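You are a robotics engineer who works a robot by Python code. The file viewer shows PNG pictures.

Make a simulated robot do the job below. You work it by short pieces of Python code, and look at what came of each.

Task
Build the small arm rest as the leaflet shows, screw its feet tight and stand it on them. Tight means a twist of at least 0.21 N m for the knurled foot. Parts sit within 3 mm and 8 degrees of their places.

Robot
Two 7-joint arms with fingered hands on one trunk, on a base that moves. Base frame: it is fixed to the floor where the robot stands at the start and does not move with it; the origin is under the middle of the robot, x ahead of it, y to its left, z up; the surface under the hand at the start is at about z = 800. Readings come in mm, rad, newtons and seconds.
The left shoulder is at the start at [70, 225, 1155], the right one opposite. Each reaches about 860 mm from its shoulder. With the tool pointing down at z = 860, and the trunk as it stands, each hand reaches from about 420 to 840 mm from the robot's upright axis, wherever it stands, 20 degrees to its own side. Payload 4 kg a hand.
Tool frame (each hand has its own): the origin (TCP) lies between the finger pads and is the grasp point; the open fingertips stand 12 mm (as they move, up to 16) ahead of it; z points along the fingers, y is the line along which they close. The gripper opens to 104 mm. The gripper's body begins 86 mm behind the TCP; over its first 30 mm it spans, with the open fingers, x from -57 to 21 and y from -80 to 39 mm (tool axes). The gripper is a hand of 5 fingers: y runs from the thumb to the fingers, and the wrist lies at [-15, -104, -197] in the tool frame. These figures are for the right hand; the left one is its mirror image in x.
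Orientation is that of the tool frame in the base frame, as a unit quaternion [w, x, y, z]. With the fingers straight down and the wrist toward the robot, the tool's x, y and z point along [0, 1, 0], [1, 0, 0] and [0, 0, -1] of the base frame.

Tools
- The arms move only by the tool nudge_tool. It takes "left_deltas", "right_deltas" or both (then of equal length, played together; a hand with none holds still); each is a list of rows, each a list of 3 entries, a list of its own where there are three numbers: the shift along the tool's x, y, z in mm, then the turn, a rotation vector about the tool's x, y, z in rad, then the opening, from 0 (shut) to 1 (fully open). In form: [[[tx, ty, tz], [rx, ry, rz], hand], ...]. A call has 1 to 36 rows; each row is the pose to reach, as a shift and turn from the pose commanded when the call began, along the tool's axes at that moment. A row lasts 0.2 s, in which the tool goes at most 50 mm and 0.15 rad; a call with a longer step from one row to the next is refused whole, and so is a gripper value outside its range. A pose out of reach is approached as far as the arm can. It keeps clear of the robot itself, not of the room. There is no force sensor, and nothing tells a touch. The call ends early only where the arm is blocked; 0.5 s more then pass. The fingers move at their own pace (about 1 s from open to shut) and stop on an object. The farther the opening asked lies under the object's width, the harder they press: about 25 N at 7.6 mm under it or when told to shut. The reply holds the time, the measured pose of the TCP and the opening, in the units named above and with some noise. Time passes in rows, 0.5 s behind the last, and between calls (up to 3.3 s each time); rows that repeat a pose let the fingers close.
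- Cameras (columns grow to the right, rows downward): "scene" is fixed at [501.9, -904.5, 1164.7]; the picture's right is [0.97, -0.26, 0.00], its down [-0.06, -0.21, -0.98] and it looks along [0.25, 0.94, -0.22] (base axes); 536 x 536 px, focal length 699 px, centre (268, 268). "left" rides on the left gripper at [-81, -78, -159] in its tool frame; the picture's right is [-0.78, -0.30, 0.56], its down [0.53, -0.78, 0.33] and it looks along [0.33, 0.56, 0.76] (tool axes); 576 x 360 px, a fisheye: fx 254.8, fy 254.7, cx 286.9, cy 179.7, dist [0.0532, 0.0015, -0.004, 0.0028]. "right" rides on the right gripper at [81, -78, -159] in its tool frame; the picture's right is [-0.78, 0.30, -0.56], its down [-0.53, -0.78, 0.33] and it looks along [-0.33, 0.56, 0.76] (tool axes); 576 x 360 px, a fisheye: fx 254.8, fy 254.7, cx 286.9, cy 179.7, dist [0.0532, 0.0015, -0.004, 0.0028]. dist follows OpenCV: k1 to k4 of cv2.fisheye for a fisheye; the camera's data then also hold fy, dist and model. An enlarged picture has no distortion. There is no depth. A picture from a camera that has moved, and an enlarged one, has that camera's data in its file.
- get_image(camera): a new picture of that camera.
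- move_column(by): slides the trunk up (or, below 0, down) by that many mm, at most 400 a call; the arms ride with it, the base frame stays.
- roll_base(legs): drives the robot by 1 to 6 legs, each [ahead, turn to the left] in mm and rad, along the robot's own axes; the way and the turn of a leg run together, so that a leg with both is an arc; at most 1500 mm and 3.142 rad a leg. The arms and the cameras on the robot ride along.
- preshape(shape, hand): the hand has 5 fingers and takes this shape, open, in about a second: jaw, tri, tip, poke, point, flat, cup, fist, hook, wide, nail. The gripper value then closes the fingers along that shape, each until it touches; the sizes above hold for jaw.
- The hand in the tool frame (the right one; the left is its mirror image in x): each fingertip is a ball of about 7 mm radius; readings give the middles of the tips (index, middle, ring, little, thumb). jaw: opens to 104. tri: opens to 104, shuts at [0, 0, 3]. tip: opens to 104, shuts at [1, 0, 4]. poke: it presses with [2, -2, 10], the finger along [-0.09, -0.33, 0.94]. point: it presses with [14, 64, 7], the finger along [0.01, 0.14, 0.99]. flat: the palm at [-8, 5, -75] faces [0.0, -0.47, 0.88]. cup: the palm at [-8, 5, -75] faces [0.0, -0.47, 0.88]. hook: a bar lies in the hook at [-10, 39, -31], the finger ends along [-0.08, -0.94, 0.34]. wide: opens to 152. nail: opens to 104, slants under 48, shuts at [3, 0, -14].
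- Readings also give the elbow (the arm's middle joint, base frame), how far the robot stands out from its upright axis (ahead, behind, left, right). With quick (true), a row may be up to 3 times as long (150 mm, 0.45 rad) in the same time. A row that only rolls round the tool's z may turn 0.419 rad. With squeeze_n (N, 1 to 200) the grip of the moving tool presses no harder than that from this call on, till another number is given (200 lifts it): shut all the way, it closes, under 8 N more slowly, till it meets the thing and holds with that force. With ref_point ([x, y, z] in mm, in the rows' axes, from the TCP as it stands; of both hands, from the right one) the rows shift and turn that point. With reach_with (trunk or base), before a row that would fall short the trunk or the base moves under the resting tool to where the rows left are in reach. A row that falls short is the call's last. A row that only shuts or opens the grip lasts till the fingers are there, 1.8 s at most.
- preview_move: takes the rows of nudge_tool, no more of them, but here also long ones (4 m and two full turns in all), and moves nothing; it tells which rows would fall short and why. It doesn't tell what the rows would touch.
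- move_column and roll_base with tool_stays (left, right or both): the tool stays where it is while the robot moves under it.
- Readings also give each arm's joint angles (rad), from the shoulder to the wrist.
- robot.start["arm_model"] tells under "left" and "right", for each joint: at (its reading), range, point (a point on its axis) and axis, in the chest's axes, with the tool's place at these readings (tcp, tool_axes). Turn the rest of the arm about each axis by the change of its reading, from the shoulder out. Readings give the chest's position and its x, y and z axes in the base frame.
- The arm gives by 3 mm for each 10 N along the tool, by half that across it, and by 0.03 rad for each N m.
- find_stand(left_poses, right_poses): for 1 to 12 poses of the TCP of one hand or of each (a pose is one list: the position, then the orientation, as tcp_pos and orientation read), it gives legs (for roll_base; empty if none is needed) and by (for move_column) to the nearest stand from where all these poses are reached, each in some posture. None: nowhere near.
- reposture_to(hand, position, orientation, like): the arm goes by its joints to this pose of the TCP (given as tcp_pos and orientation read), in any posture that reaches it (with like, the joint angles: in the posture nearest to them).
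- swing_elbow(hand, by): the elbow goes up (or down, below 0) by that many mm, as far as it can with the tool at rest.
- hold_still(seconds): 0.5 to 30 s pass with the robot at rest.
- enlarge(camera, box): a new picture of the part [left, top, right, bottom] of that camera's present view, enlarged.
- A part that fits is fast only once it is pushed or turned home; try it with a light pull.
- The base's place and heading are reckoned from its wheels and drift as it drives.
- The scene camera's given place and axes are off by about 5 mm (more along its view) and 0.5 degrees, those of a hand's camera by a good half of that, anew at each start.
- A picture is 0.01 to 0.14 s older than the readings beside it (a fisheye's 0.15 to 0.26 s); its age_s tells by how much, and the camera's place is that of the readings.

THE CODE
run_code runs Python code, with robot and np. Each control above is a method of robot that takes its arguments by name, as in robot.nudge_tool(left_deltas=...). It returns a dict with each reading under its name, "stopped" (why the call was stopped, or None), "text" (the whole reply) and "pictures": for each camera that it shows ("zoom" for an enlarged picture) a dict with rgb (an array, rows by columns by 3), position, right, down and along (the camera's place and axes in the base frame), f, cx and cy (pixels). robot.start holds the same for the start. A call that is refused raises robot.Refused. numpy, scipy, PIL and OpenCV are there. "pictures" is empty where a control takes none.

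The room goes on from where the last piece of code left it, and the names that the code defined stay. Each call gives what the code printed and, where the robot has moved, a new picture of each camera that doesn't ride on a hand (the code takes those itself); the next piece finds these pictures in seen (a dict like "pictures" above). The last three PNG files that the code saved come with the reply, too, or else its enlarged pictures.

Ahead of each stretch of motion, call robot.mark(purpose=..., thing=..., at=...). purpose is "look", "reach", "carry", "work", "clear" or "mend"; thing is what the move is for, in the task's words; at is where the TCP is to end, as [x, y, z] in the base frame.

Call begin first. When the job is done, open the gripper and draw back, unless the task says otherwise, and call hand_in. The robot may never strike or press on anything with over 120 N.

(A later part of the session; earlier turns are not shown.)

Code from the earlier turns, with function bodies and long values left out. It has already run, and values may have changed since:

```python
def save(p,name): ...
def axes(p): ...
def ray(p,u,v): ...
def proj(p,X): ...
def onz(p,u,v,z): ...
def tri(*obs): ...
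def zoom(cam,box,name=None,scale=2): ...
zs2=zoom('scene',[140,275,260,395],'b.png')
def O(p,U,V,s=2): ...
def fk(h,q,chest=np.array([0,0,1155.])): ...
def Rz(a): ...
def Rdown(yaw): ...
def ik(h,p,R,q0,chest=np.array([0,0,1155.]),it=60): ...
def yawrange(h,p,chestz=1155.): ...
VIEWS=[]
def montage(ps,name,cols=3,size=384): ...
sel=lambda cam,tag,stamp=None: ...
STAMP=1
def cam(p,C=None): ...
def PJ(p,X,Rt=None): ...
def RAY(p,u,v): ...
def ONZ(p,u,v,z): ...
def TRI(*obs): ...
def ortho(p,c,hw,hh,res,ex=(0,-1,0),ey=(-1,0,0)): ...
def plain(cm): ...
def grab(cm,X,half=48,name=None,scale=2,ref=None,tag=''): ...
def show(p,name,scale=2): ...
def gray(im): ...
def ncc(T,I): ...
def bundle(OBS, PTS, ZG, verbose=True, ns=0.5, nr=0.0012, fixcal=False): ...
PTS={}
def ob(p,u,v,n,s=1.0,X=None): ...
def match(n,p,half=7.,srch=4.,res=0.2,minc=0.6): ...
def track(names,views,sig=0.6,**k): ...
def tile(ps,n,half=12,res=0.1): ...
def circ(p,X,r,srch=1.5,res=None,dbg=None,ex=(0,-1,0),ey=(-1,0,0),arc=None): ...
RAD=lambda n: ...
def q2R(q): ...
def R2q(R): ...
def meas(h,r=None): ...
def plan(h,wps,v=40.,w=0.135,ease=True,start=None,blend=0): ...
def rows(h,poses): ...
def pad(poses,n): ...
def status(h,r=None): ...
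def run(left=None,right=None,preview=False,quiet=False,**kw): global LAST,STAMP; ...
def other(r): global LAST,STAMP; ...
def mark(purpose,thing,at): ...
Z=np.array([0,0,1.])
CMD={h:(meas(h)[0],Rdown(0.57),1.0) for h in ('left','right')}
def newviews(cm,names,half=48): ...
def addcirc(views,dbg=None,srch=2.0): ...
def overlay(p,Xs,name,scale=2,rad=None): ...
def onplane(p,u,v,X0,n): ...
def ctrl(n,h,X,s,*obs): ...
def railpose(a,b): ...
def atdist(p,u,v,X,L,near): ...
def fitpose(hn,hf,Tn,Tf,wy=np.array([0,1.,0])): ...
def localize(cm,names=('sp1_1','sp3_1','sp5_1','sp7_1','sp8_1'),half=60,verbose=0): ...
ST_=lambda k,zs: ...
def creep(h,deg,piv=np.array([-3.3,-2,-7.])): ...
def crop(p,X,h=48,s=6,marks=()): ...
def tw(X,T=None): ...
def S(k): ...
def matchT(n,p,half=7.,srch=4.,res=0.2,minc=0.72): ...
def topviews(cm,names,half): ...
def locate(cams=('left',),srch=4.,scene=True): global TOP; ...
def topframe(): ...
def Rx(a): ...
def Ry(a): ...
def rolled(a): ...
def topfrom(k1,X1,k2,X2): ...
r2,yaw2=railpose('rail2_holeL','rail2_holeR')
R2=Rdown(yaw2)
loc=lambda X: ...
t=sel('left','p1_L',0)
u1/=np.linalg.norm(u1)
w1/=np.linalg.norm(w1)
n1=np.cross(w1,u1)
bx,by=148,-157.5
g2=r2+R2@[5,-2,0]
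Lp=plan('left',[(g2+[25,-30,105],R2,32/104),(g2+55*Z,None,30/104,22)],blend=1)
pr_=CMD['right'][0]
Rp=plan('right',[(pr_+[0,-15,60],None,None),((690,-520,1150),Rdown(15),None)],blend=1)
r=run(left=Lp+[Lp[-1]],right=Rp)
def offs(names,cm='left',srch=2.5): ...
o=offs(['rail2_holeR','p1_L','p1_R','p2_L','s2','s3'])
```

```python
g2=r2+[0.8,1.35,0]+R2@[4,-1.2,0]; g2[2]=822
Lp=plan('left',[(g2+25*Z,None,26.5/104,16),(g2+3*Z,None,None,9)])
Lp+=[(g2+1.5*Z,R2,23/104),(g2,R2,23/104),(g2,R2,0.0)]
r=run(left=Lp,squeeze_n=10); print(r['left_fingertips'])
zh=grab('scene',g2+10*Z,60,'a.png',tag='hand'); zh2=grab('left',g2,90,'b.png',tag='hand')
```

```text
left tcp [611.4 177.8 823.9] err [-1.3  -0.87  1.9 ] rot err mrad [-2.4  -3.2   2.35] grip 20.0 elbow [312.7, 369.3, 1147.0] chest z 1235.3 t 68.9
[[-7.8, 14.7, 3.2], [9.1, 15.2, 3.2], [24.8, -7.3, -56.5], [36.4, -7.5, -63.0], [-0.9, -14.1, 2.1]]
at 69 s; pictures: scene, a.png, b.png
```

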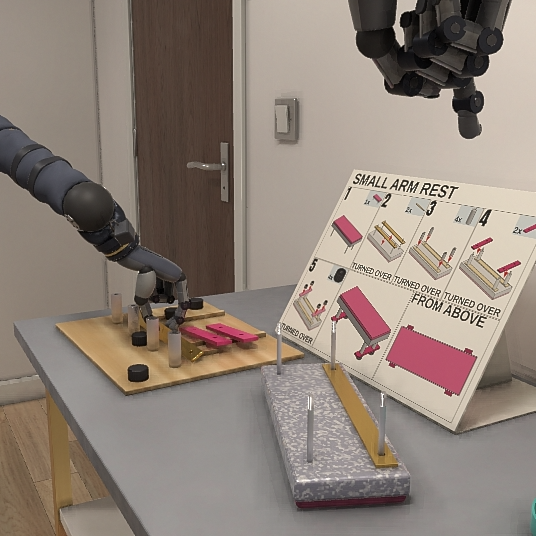

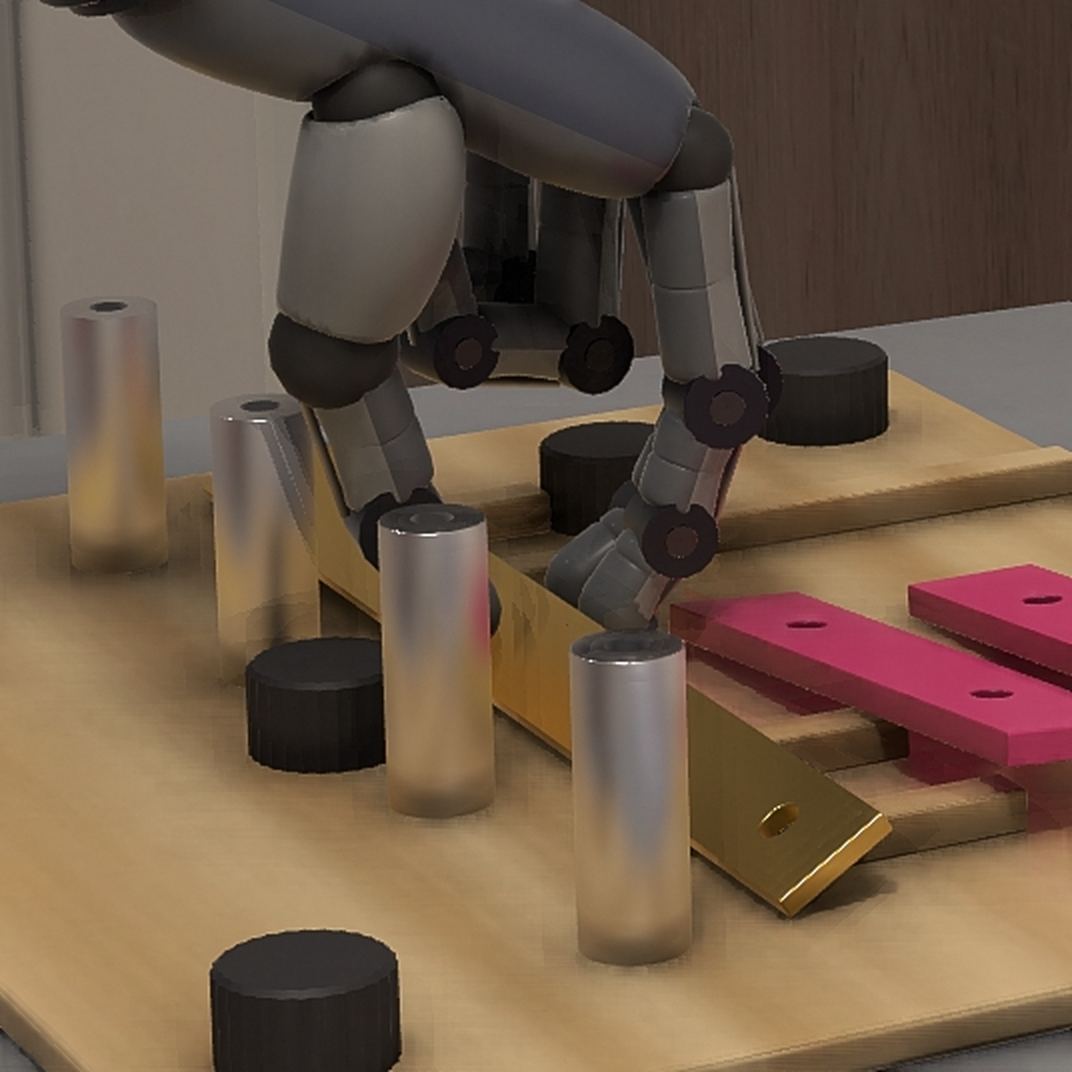

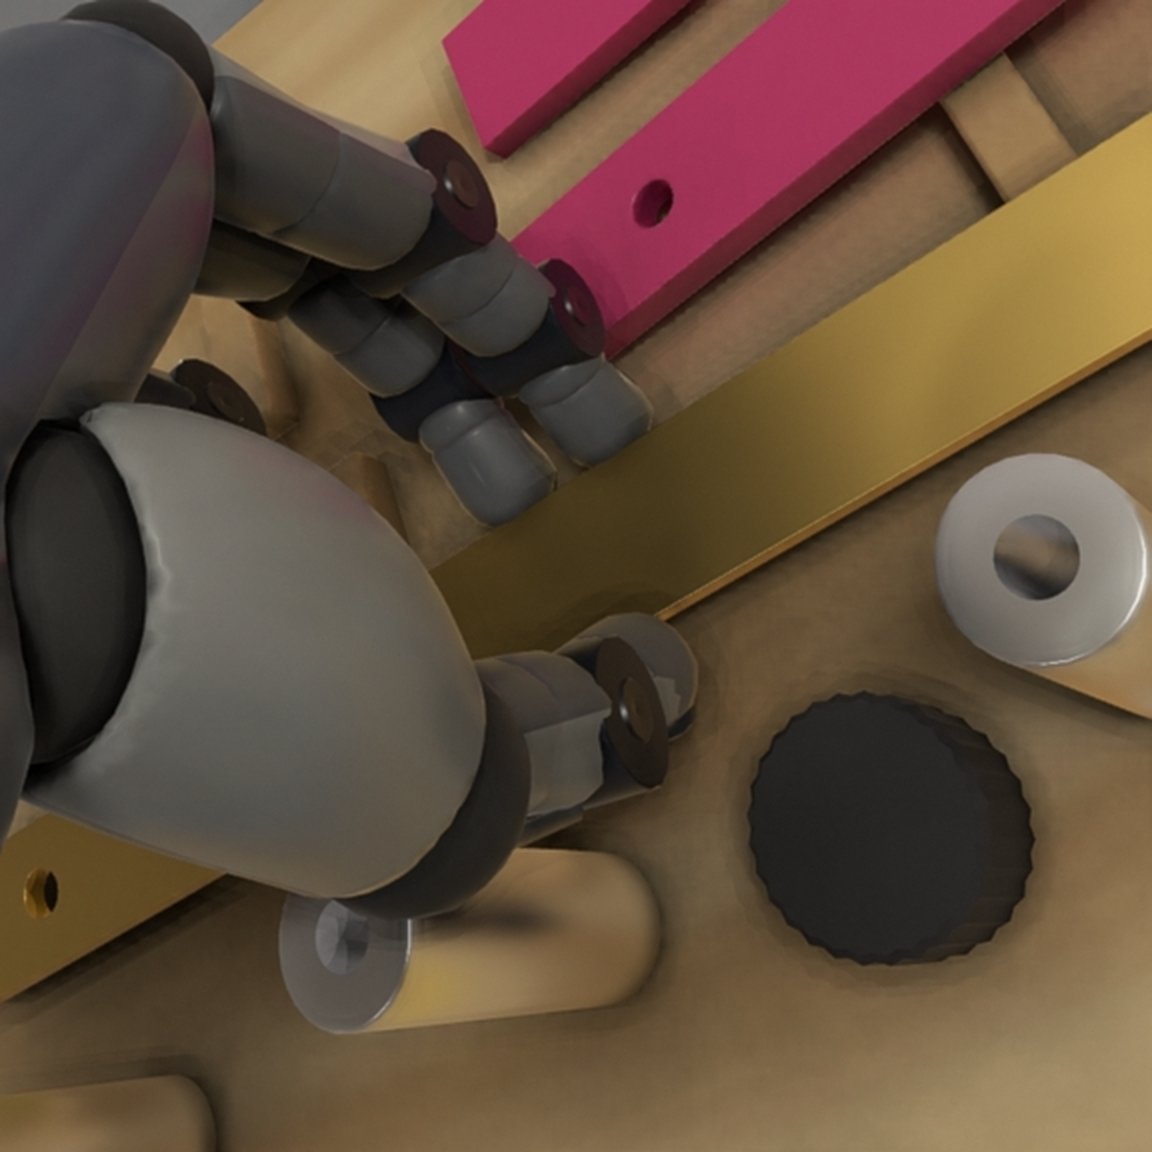

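```python
t1=grab('left',PTS['rail2_holeR']-R2[:,0]*10,48,'a.png',tag='r2'); t2=grab('scene',PTS['rail2_holeR']-R2[:,0]*10,45,'b.png',tag='r2')
t3=grab('left',PTS['rail2_holeL'],48,'c.png',tag='r2')
```

```text
at 69 s; pictures: a.png, b.png, c.png
```

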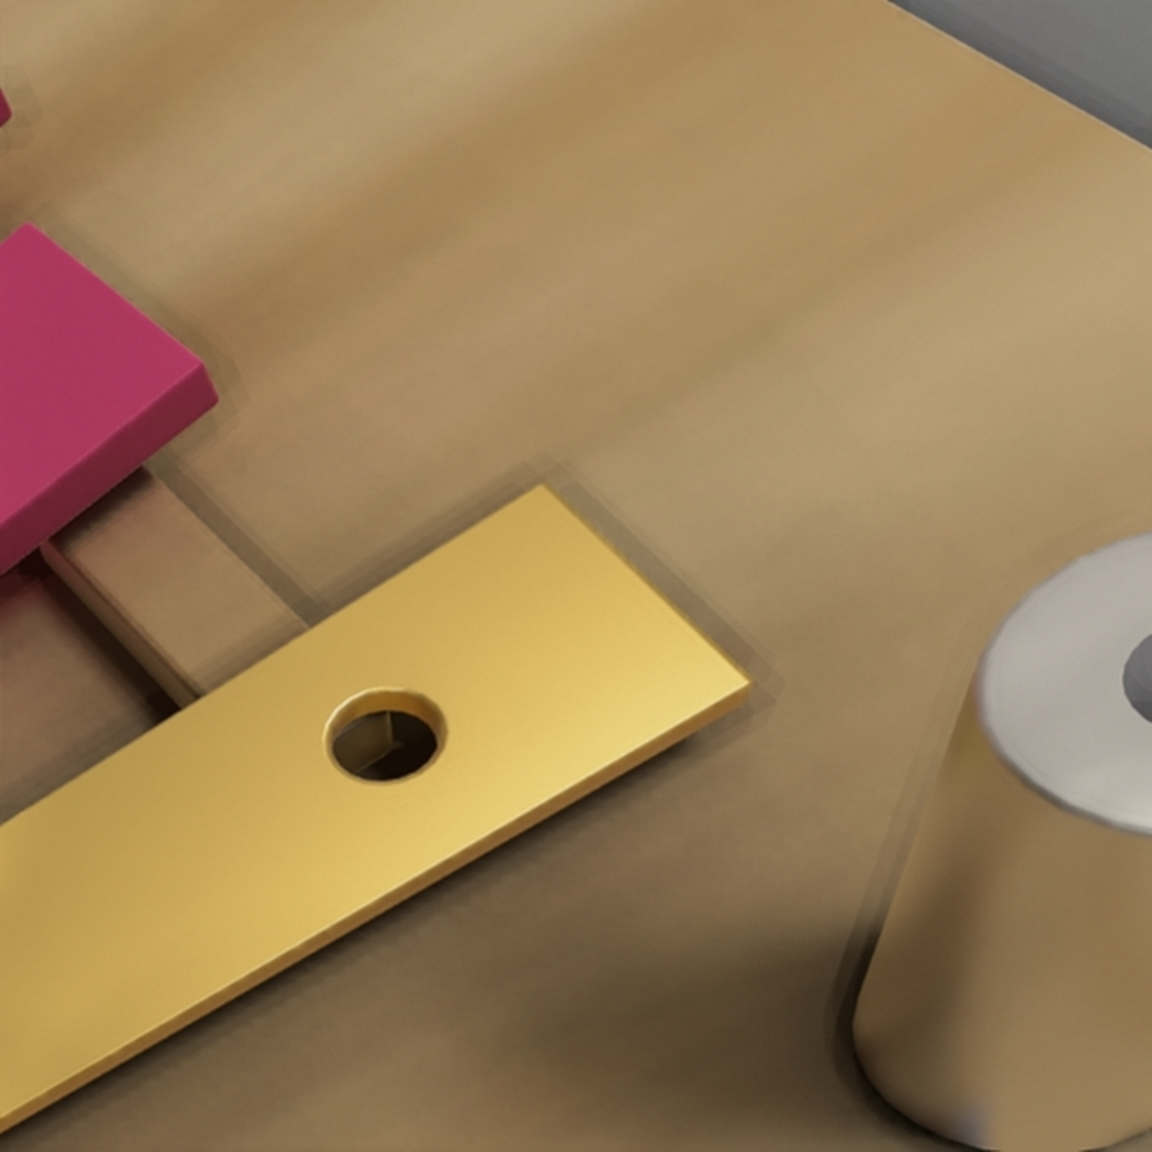

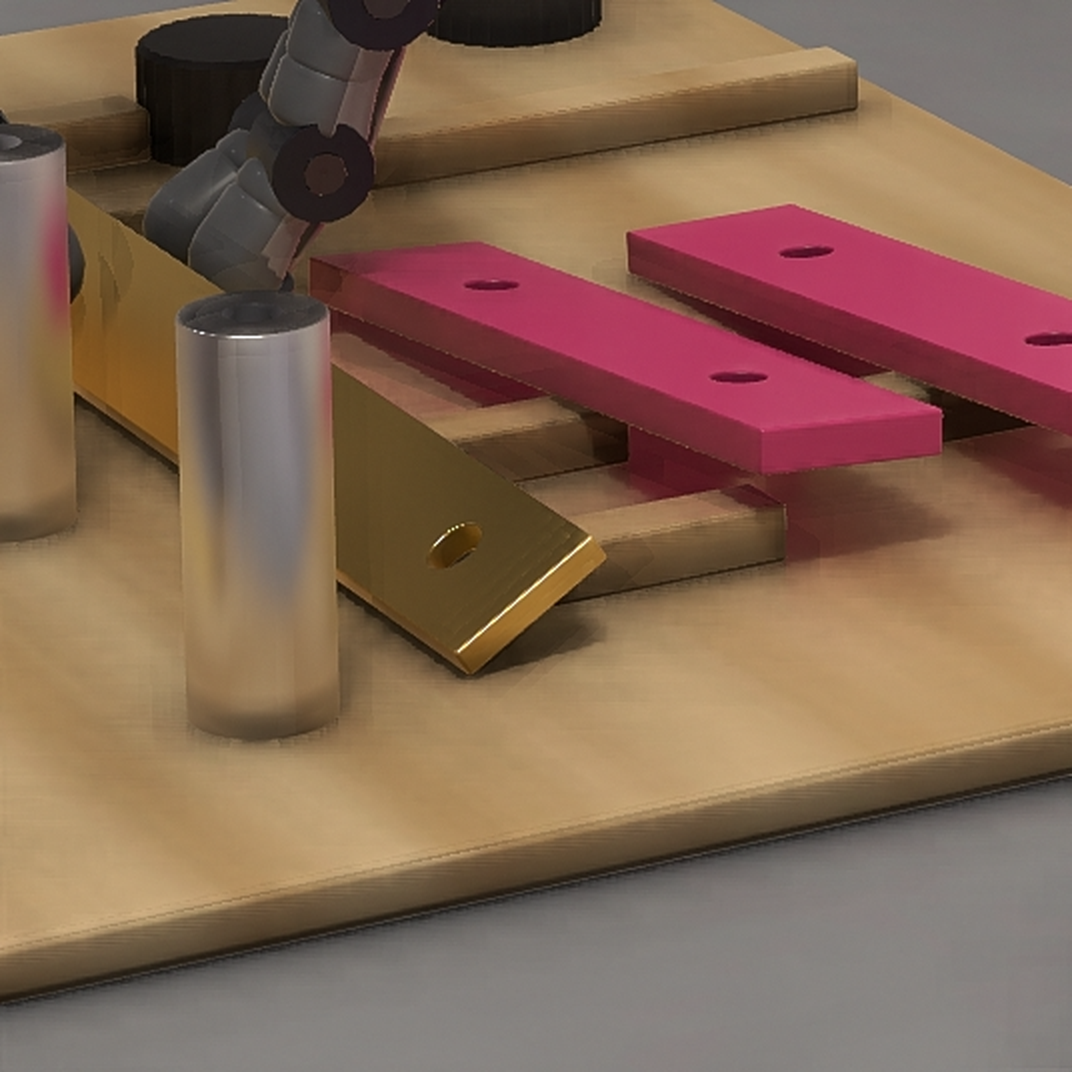

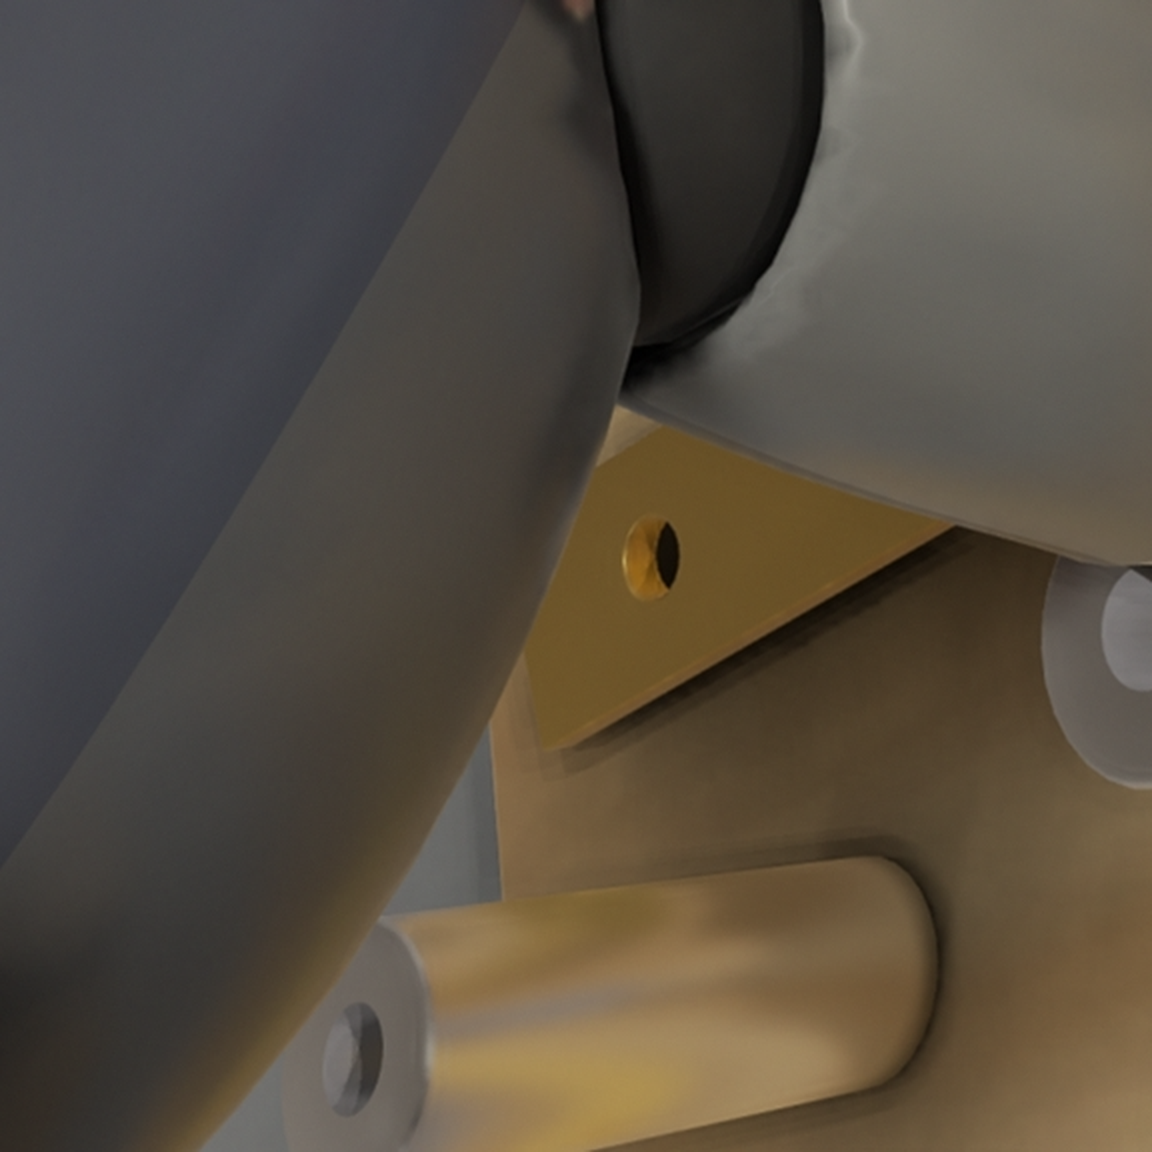

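```python
print(offs(['s1','s2','p1_L','p1_R']))
for nm,a_,b_ in (('far top',(542,485),(591,535)),('near top',(750,682),(454,654)),('near bot',(746,703),(471,674)),('hole',(385,735),(455,545))):
    X,e=TRI(O(t1,*a_),O(t2,*b_)); print(nm,loc(X),X[2],e)
print('L hole',loc(ONZ(t3,651/2,558/2,819)))
print('ledge end',loc(ONZ(t1,392/2,744/2,808.3)),loc(ONZ(t1,392/2,744/2,816.3)))
print('ledge end first pic',loc(ONZ(zs2,511/2,733/2,808.3)), loc(ONZ(zs2,705/2,696/2,808.3)))
im,ok,f=ortho(t1,PTS['rail2_holeR']-[0,0,12],14,14,0.03,R2[:,0]*-1,R2[:,1]*-1); show((im.astype(float)*1.8).clip(0,255).astype(np.uint8),'a.png',1)
```

```text
s1 [ 0.19 -0.25]; s2 [0.03 0.37]; p1_L [0.49 0.51]; p1_R [0.55 0.23]; 
[0.34 0.3  0.  ]
far top [-133.13    4.44    3.43] 823.9050819345996 [2.2 2.2]
near top [-135.94  -14.15   -7.16] 813.321006086345 [3.12 3.12]
near bot [-136.27  -13.11  -10.32] 810.1549332710608 [2.11 2.11]
hole [-114.95   -4.82   -1.64] 818.831868965588 [2.72 2.72]
L hole [116.27  -4.14  -1.48]
ledge end [-118.4     2.06  -12.18] [-116.37   -1.67   -4.18]
ledge end first pic [-115.87    1.56  -12.18] [-115.74   37.09  -12.18]
at 69 s; pictures: a.png
```

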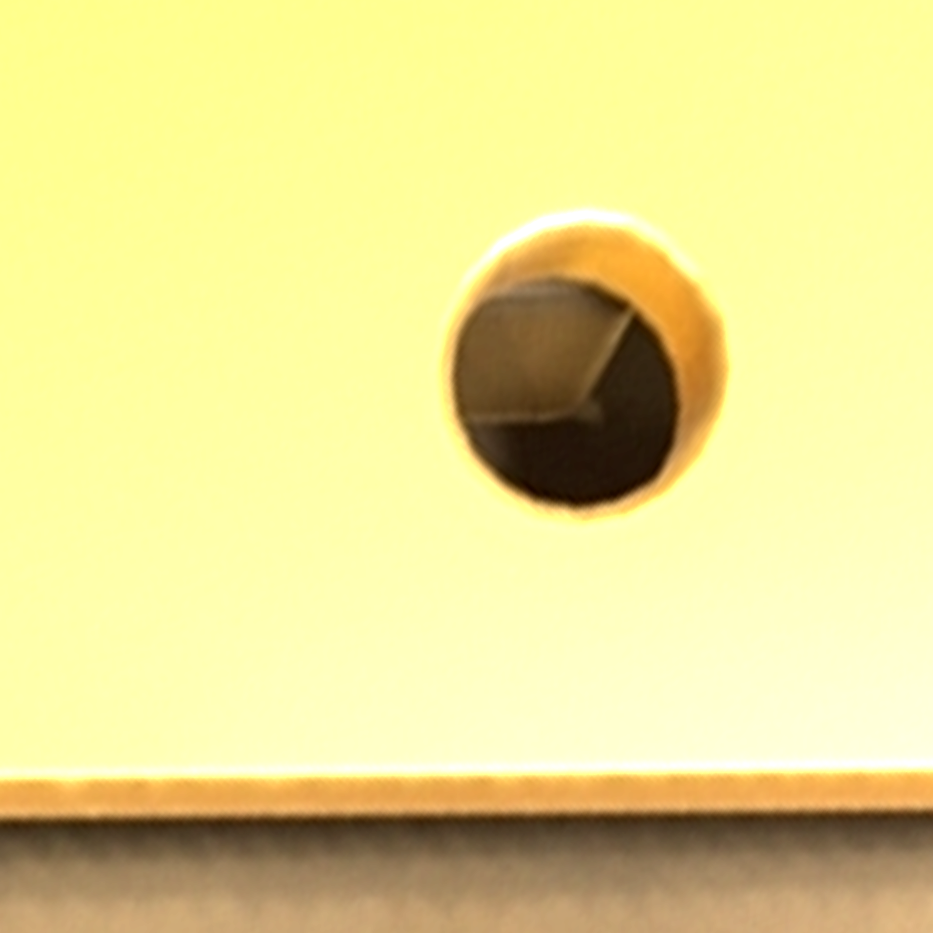

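```python
mark('mend','second brass rail (pinch it on its faces)',g2)
r=run(left=[(g2,R2,0.0)]*2,squeeze_n=14); print(r['left_fingertips'])
t1=grab('left',g2,110,'a.png',tag='r2'); t2=grab('scene',g2-R2[:,0]*40,60,'b.png',tag='r2')
```

```text
left tcp [611.6 179.3 823.4] err [-1.1   0.63  1.4 ] rot err mrad [-2.4  -3.2   2.35] grip 16.0 elbow [310.7, 370.1, 1148.7] chest z 1235.3 t 69.8
[[-8.2, 12.5, 2.8], [8.8, 12.7, 2.5], [25.0, -5.6, -61.3], [35.7, -6.9, -66.8], [-0.4, -8.5, 0.9]]
at 70 s; pictures: scene, a.png, b.png
```

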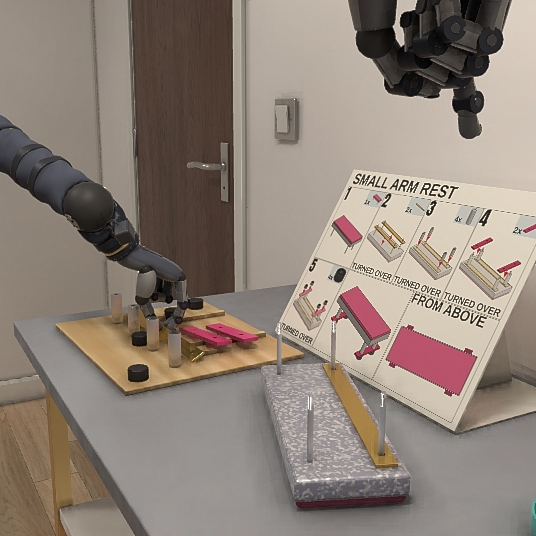

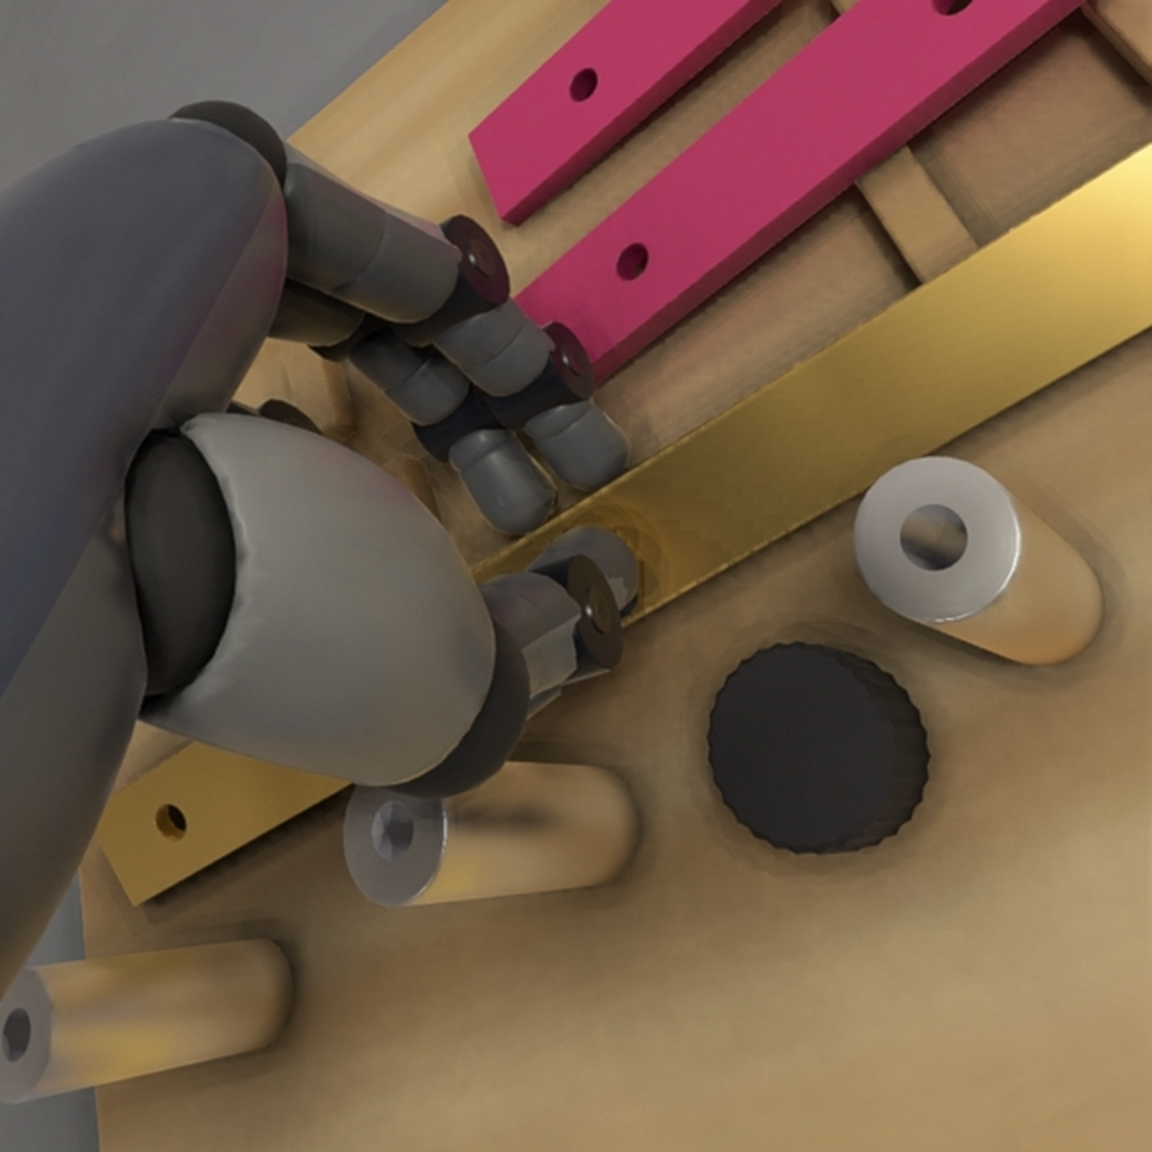

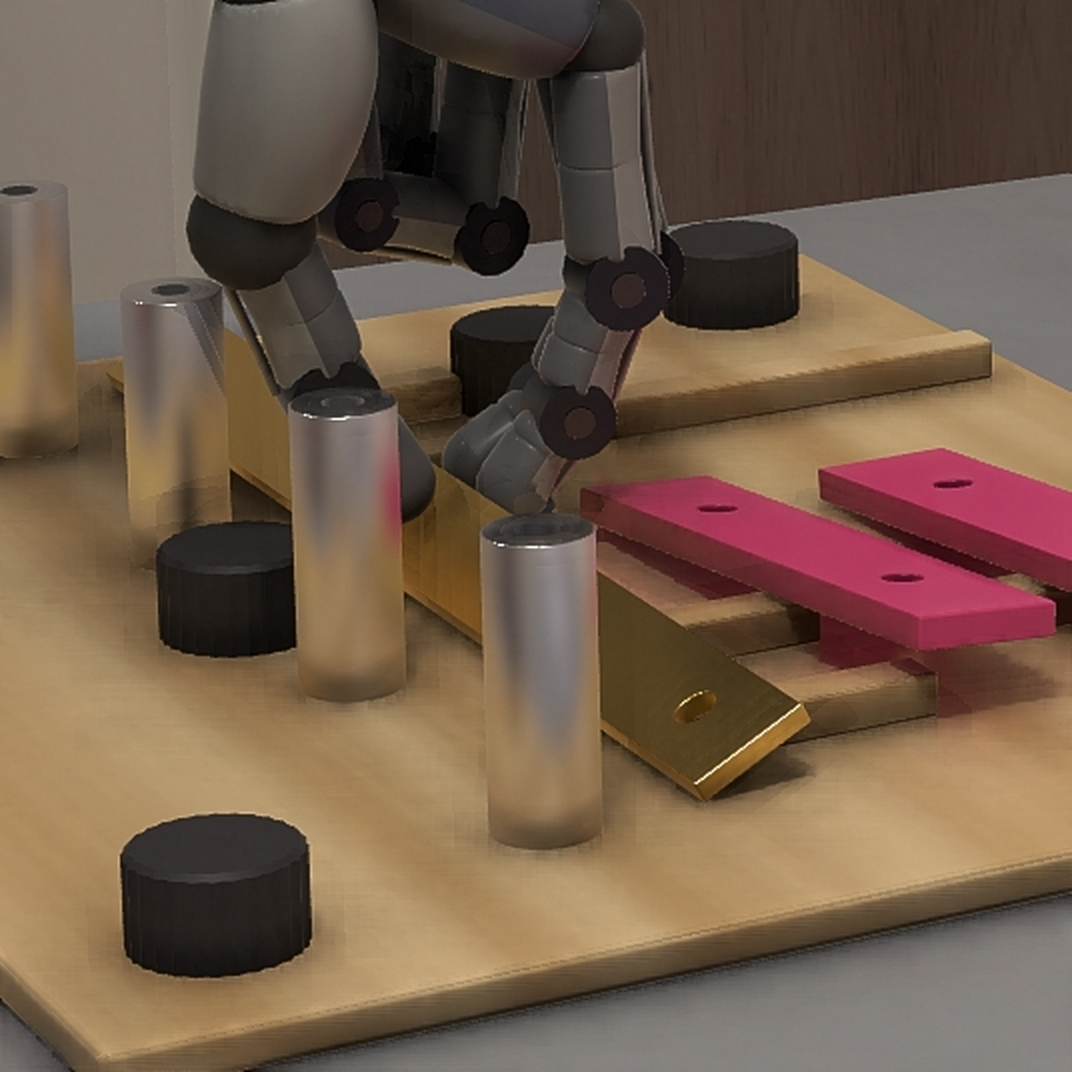

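```python
t1=grab('left',PTS['rail2_holeR']-R2[:,0]*10,48,tag='r2'); t2=grab('scene',PTS['rail2_holeR']-R2[:,0]*10,45,tag='r2')
Xe=r2+R2@[-133,-4,2]
c1_=crop(t1,Xe,96,3); c2_=crop(t2,Xe,72,4); montage([c1_[0],c2_[0]],'a.png',2,576)
print(offs(['s1','s2','p1_L','p1_R']))
```

```text
s1 [ 0.61 -0.01]; s2 [0.61 0.47]; p1_L [0.97 0.53]; p1_R [0.79 0.27]; 
[0.7  0.37 0.  ]
at 70 s; pictures: a.png
```

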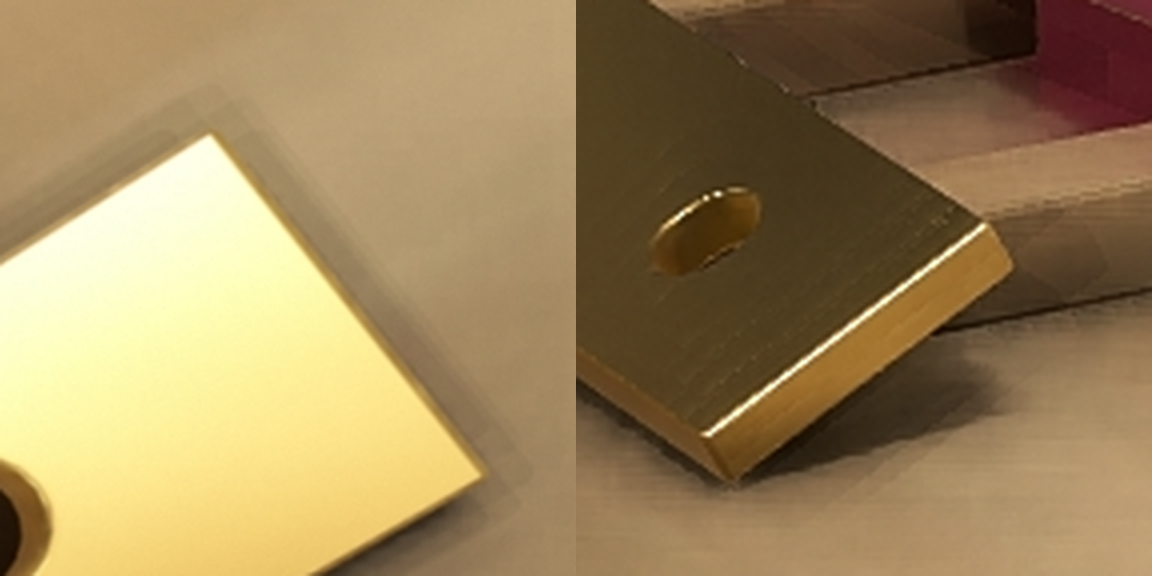

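```python
for nm,a_,b_ in (('far top',(211,131),(988,222)),('near top',(486,478),(702,437))):
    X,e=TRI(c1_[1](*a_),c2_[1](*b_)); print(nm,loc(X),X[2],e)
tL=[v for v in VIEWS if v['tag']=='r2' and v['stamp']==STAMP and v['cam']=='left'][0]
print('L near top',loc(ONZ(tL,137/2,905/2,811.8)),'L hole',loc(ONZ(tL,171/2,821/2,817.7)))
print('cmd',loc(CMD['left'][0]),'meas',loc(meas('left')[0]))
```

```text
far top [-134.56    3.72    1.54] 822.0175885741816 [0.28 0.28]
near top [-134.76  -15.46   -8.6 ] 811.8793458692961 [0.29 0.29]
L near top [133.82 -18.62  -8.68] L hole [114.34  -8.88  -2.78]
cmd [ 5.07 -0.06  1.52] meas [ 5.99 -0.94  2.92]
at 70 s; pictures: none, as the robot has not moved
```

```python
R2b=R2@Rx(-3)
g3=r2+[1.3,0.6,0]+R2@[4,-8.5,0]; g3[2]=819.3
mark('mend','second brass rail (pinch it on its faces)',g3)
p_=CMD['left'][0]
Lp=[(p_+[0,0,2],R2,18/104),((p_+g3)/2+[0,0,4],R2,31/104),(g3+5*Z,R2b,31/104),(g3+2*Z,R2b,31/104),(g3,R2b,31/104),(g3,R2b,31/104)]
r=run(left=Lp); print(r['left_fingertips'])
t1=grab('left',g3,110,'a.png',tag='r2'); t2=grab('scene',g2-R2[:,0]*40,60,'b.png',tag='r2')
```

```text
left tcp [606.8 175.8 820.6] err [ 0.61 -0.09  1.3 ] rot err mrad [-3.1  -0.96  3.86] grip 30.2 elbow [307.1, 372.3, 1143.7] chest z 1235.4 t 71.1
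[[-9.1, 22.2, 3.7], [9.2, 21.8, 4.2], [26.0, -7.5, -54.5], [36.1, -7.5, -62.0], [0.0, -23.4, 3.2]]
at 71 s; pictures: scene, a.png, b.png
```

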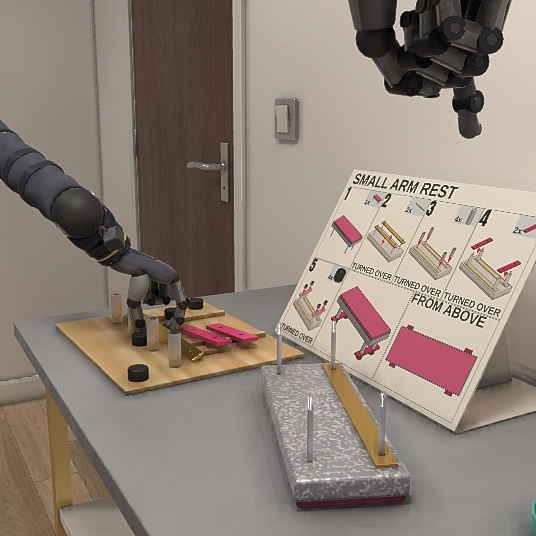

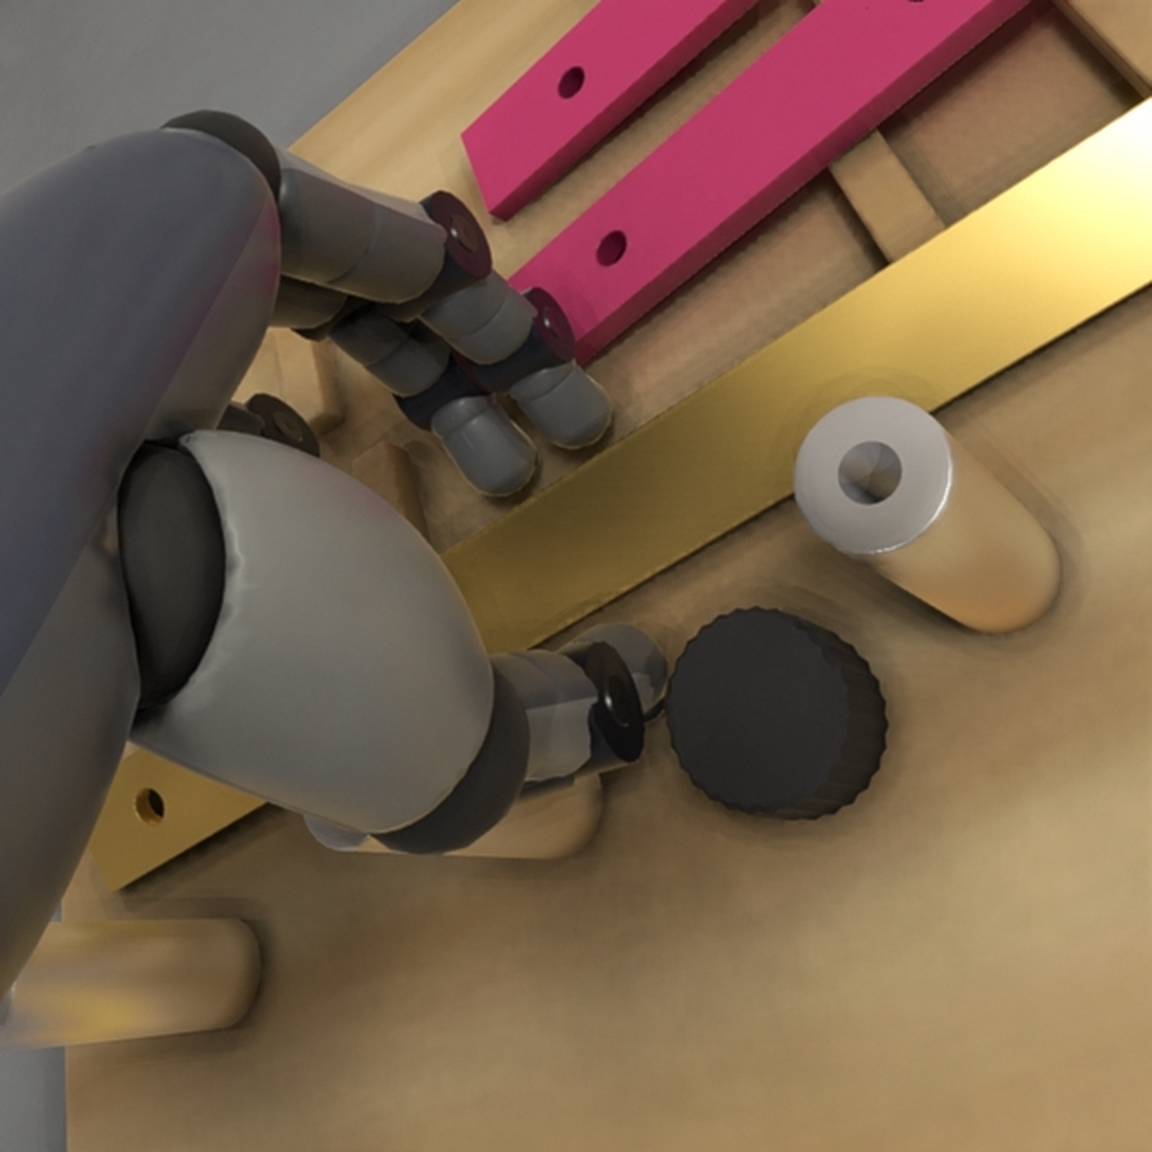

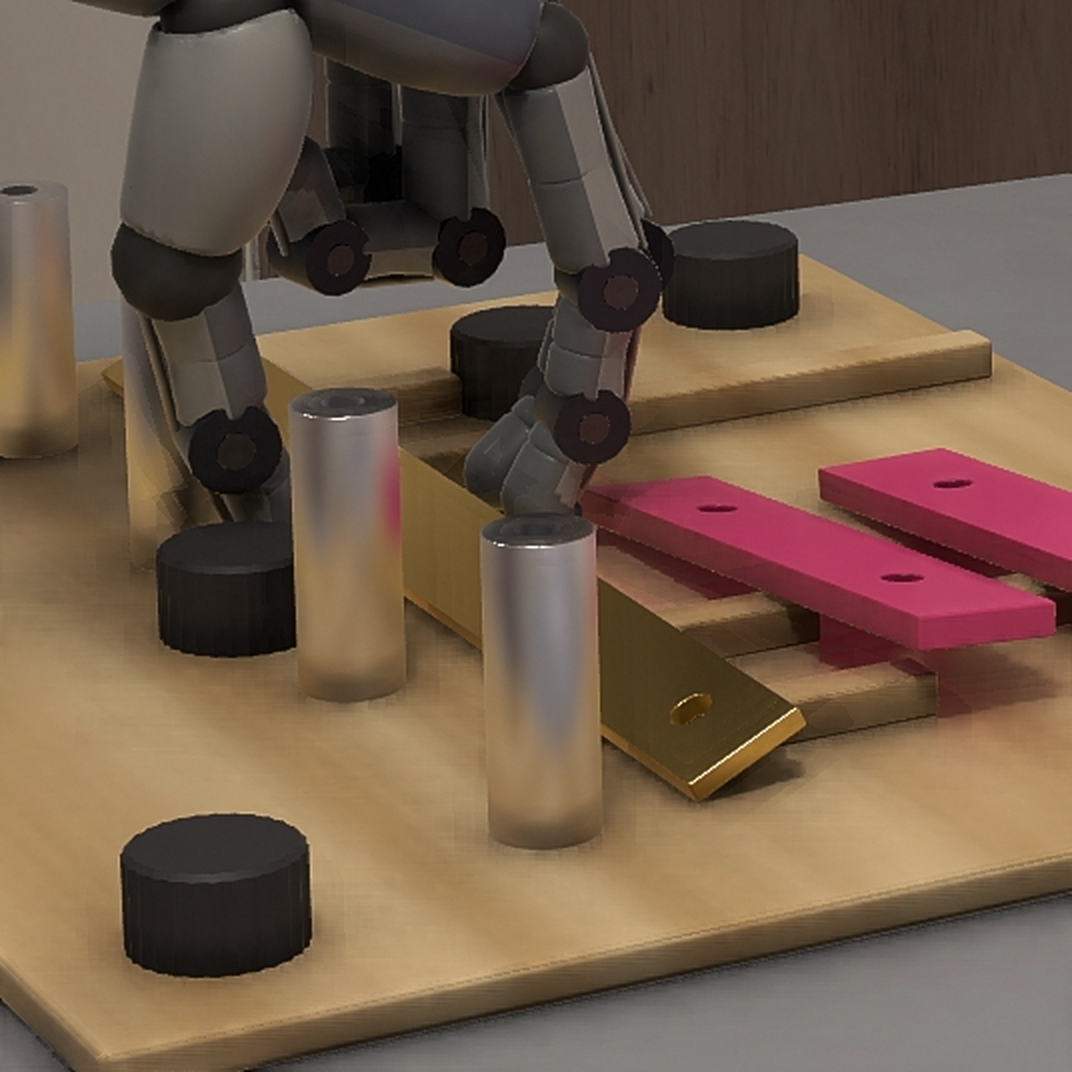

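```python
R2c=R2@Rx(1); g4=g3-[0,0,0.5]-R2[:,1]*1.0
r=run(left=[(g4,R2c,31/104),(g4,R2c,31/104),(g4,R2c,0.0),(g4,R2c,0.0),(g4,R2c,0.0)],squeeze_n=14); print(r['left_fingertips'])
t1=grab('left',g3,110,'a.png',tag='r2'); t2=grab('scene',g2-R2[:,0]*40,60,'b.png',tag='r2')
```

```text
left tcp [604.9 175.7 819.9] err [-0.33  0.09  1.1 ] rot err mrad [-7.12 -2.75  2.41] grip 14.7 elbow [308.8, 370.0, 1145.3] chest z 1235.3 t 73.2
[[-7.8, 14.7, 3.5], [9.1, 13.0, 2.3], [25.1, -6.1, -60.5], [36.2, -7.8, -65.9], [-0.1, -11.2, 2.4]]
at 73 s; pictures: scene, a.png, b.png
```

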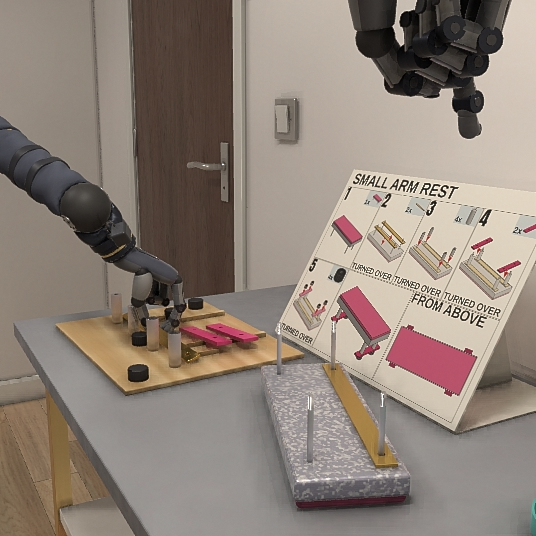

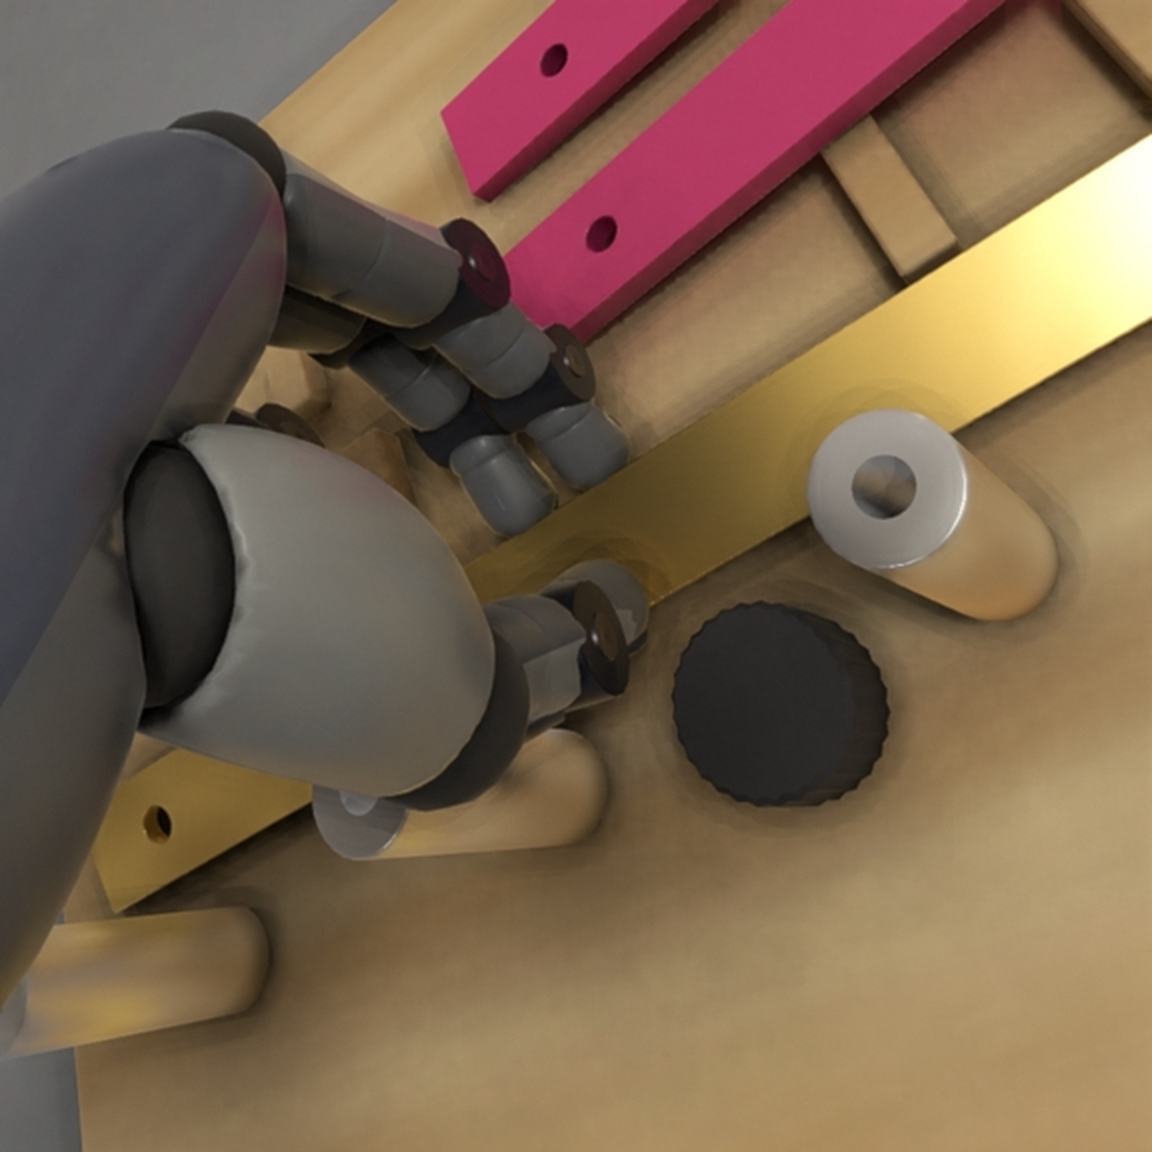

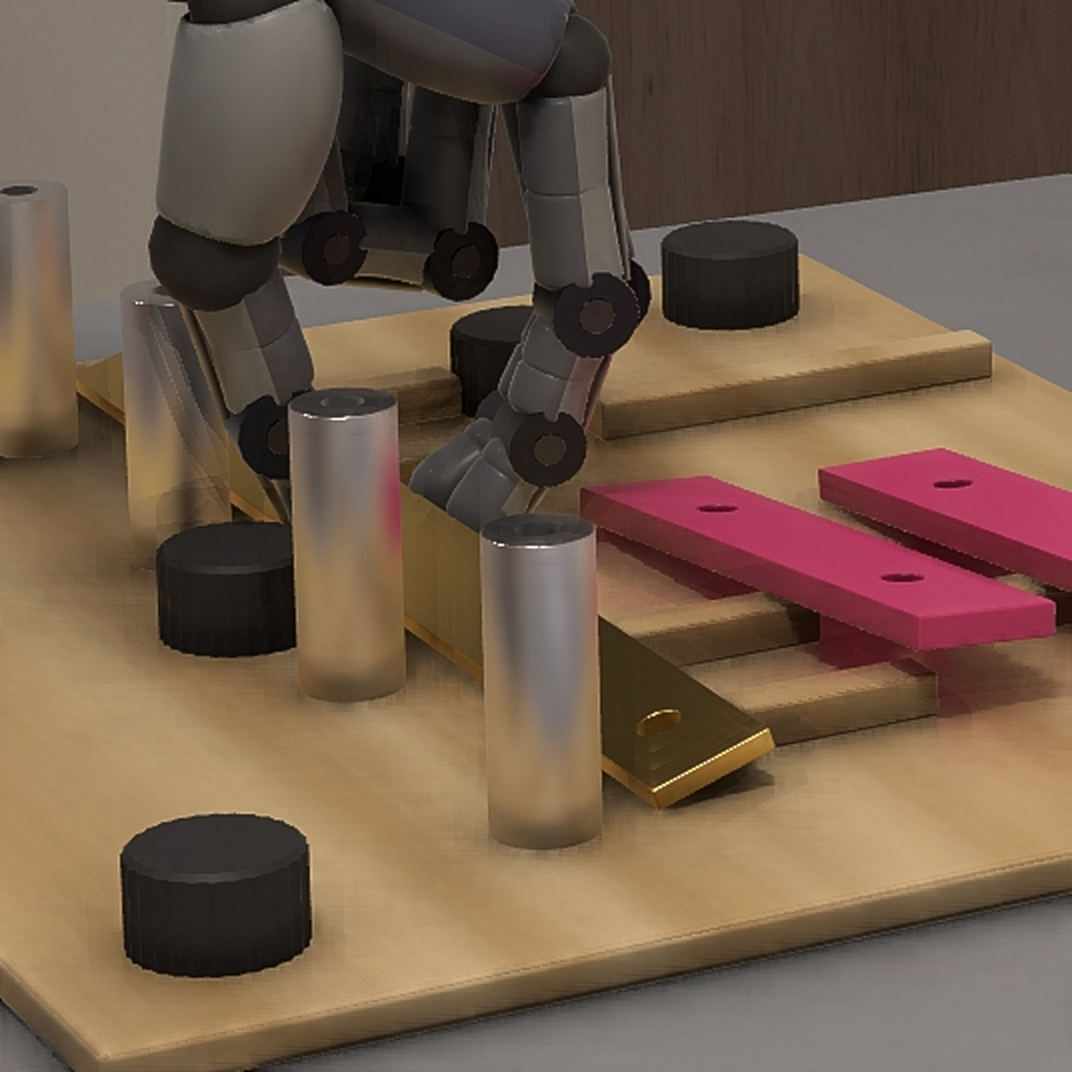

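```python
r=run(left=plan('left',[(g4+12*Z,None,None)],v=4,ease=False)); print(r['left_fingertips'])
t1=grab('left',g3+10*Z,110,'a.png',tag='r2'); t2=grab('scene',g2-R2[:,0]*40,60,'b.png',tag='r2')
```

```text
left tcp [605.9 176.9 831.8] err [0.67 1.29 1.  ] rot err mrad [-5.52 -3.95  2.4 ] grip 9.9 elbow [310.5, 373.6, 1151.8] chest z 1235.3 t 74.1
[[-9.2, 10.0, 2.1], [9.5, 12.0, 3.2], [24.6, -4.3, -65.3], [36.9, -4.4, -69.1], [1.2, -13.9, 3.3]]
at 74 s; pictures: scene, a.png, b.png
```

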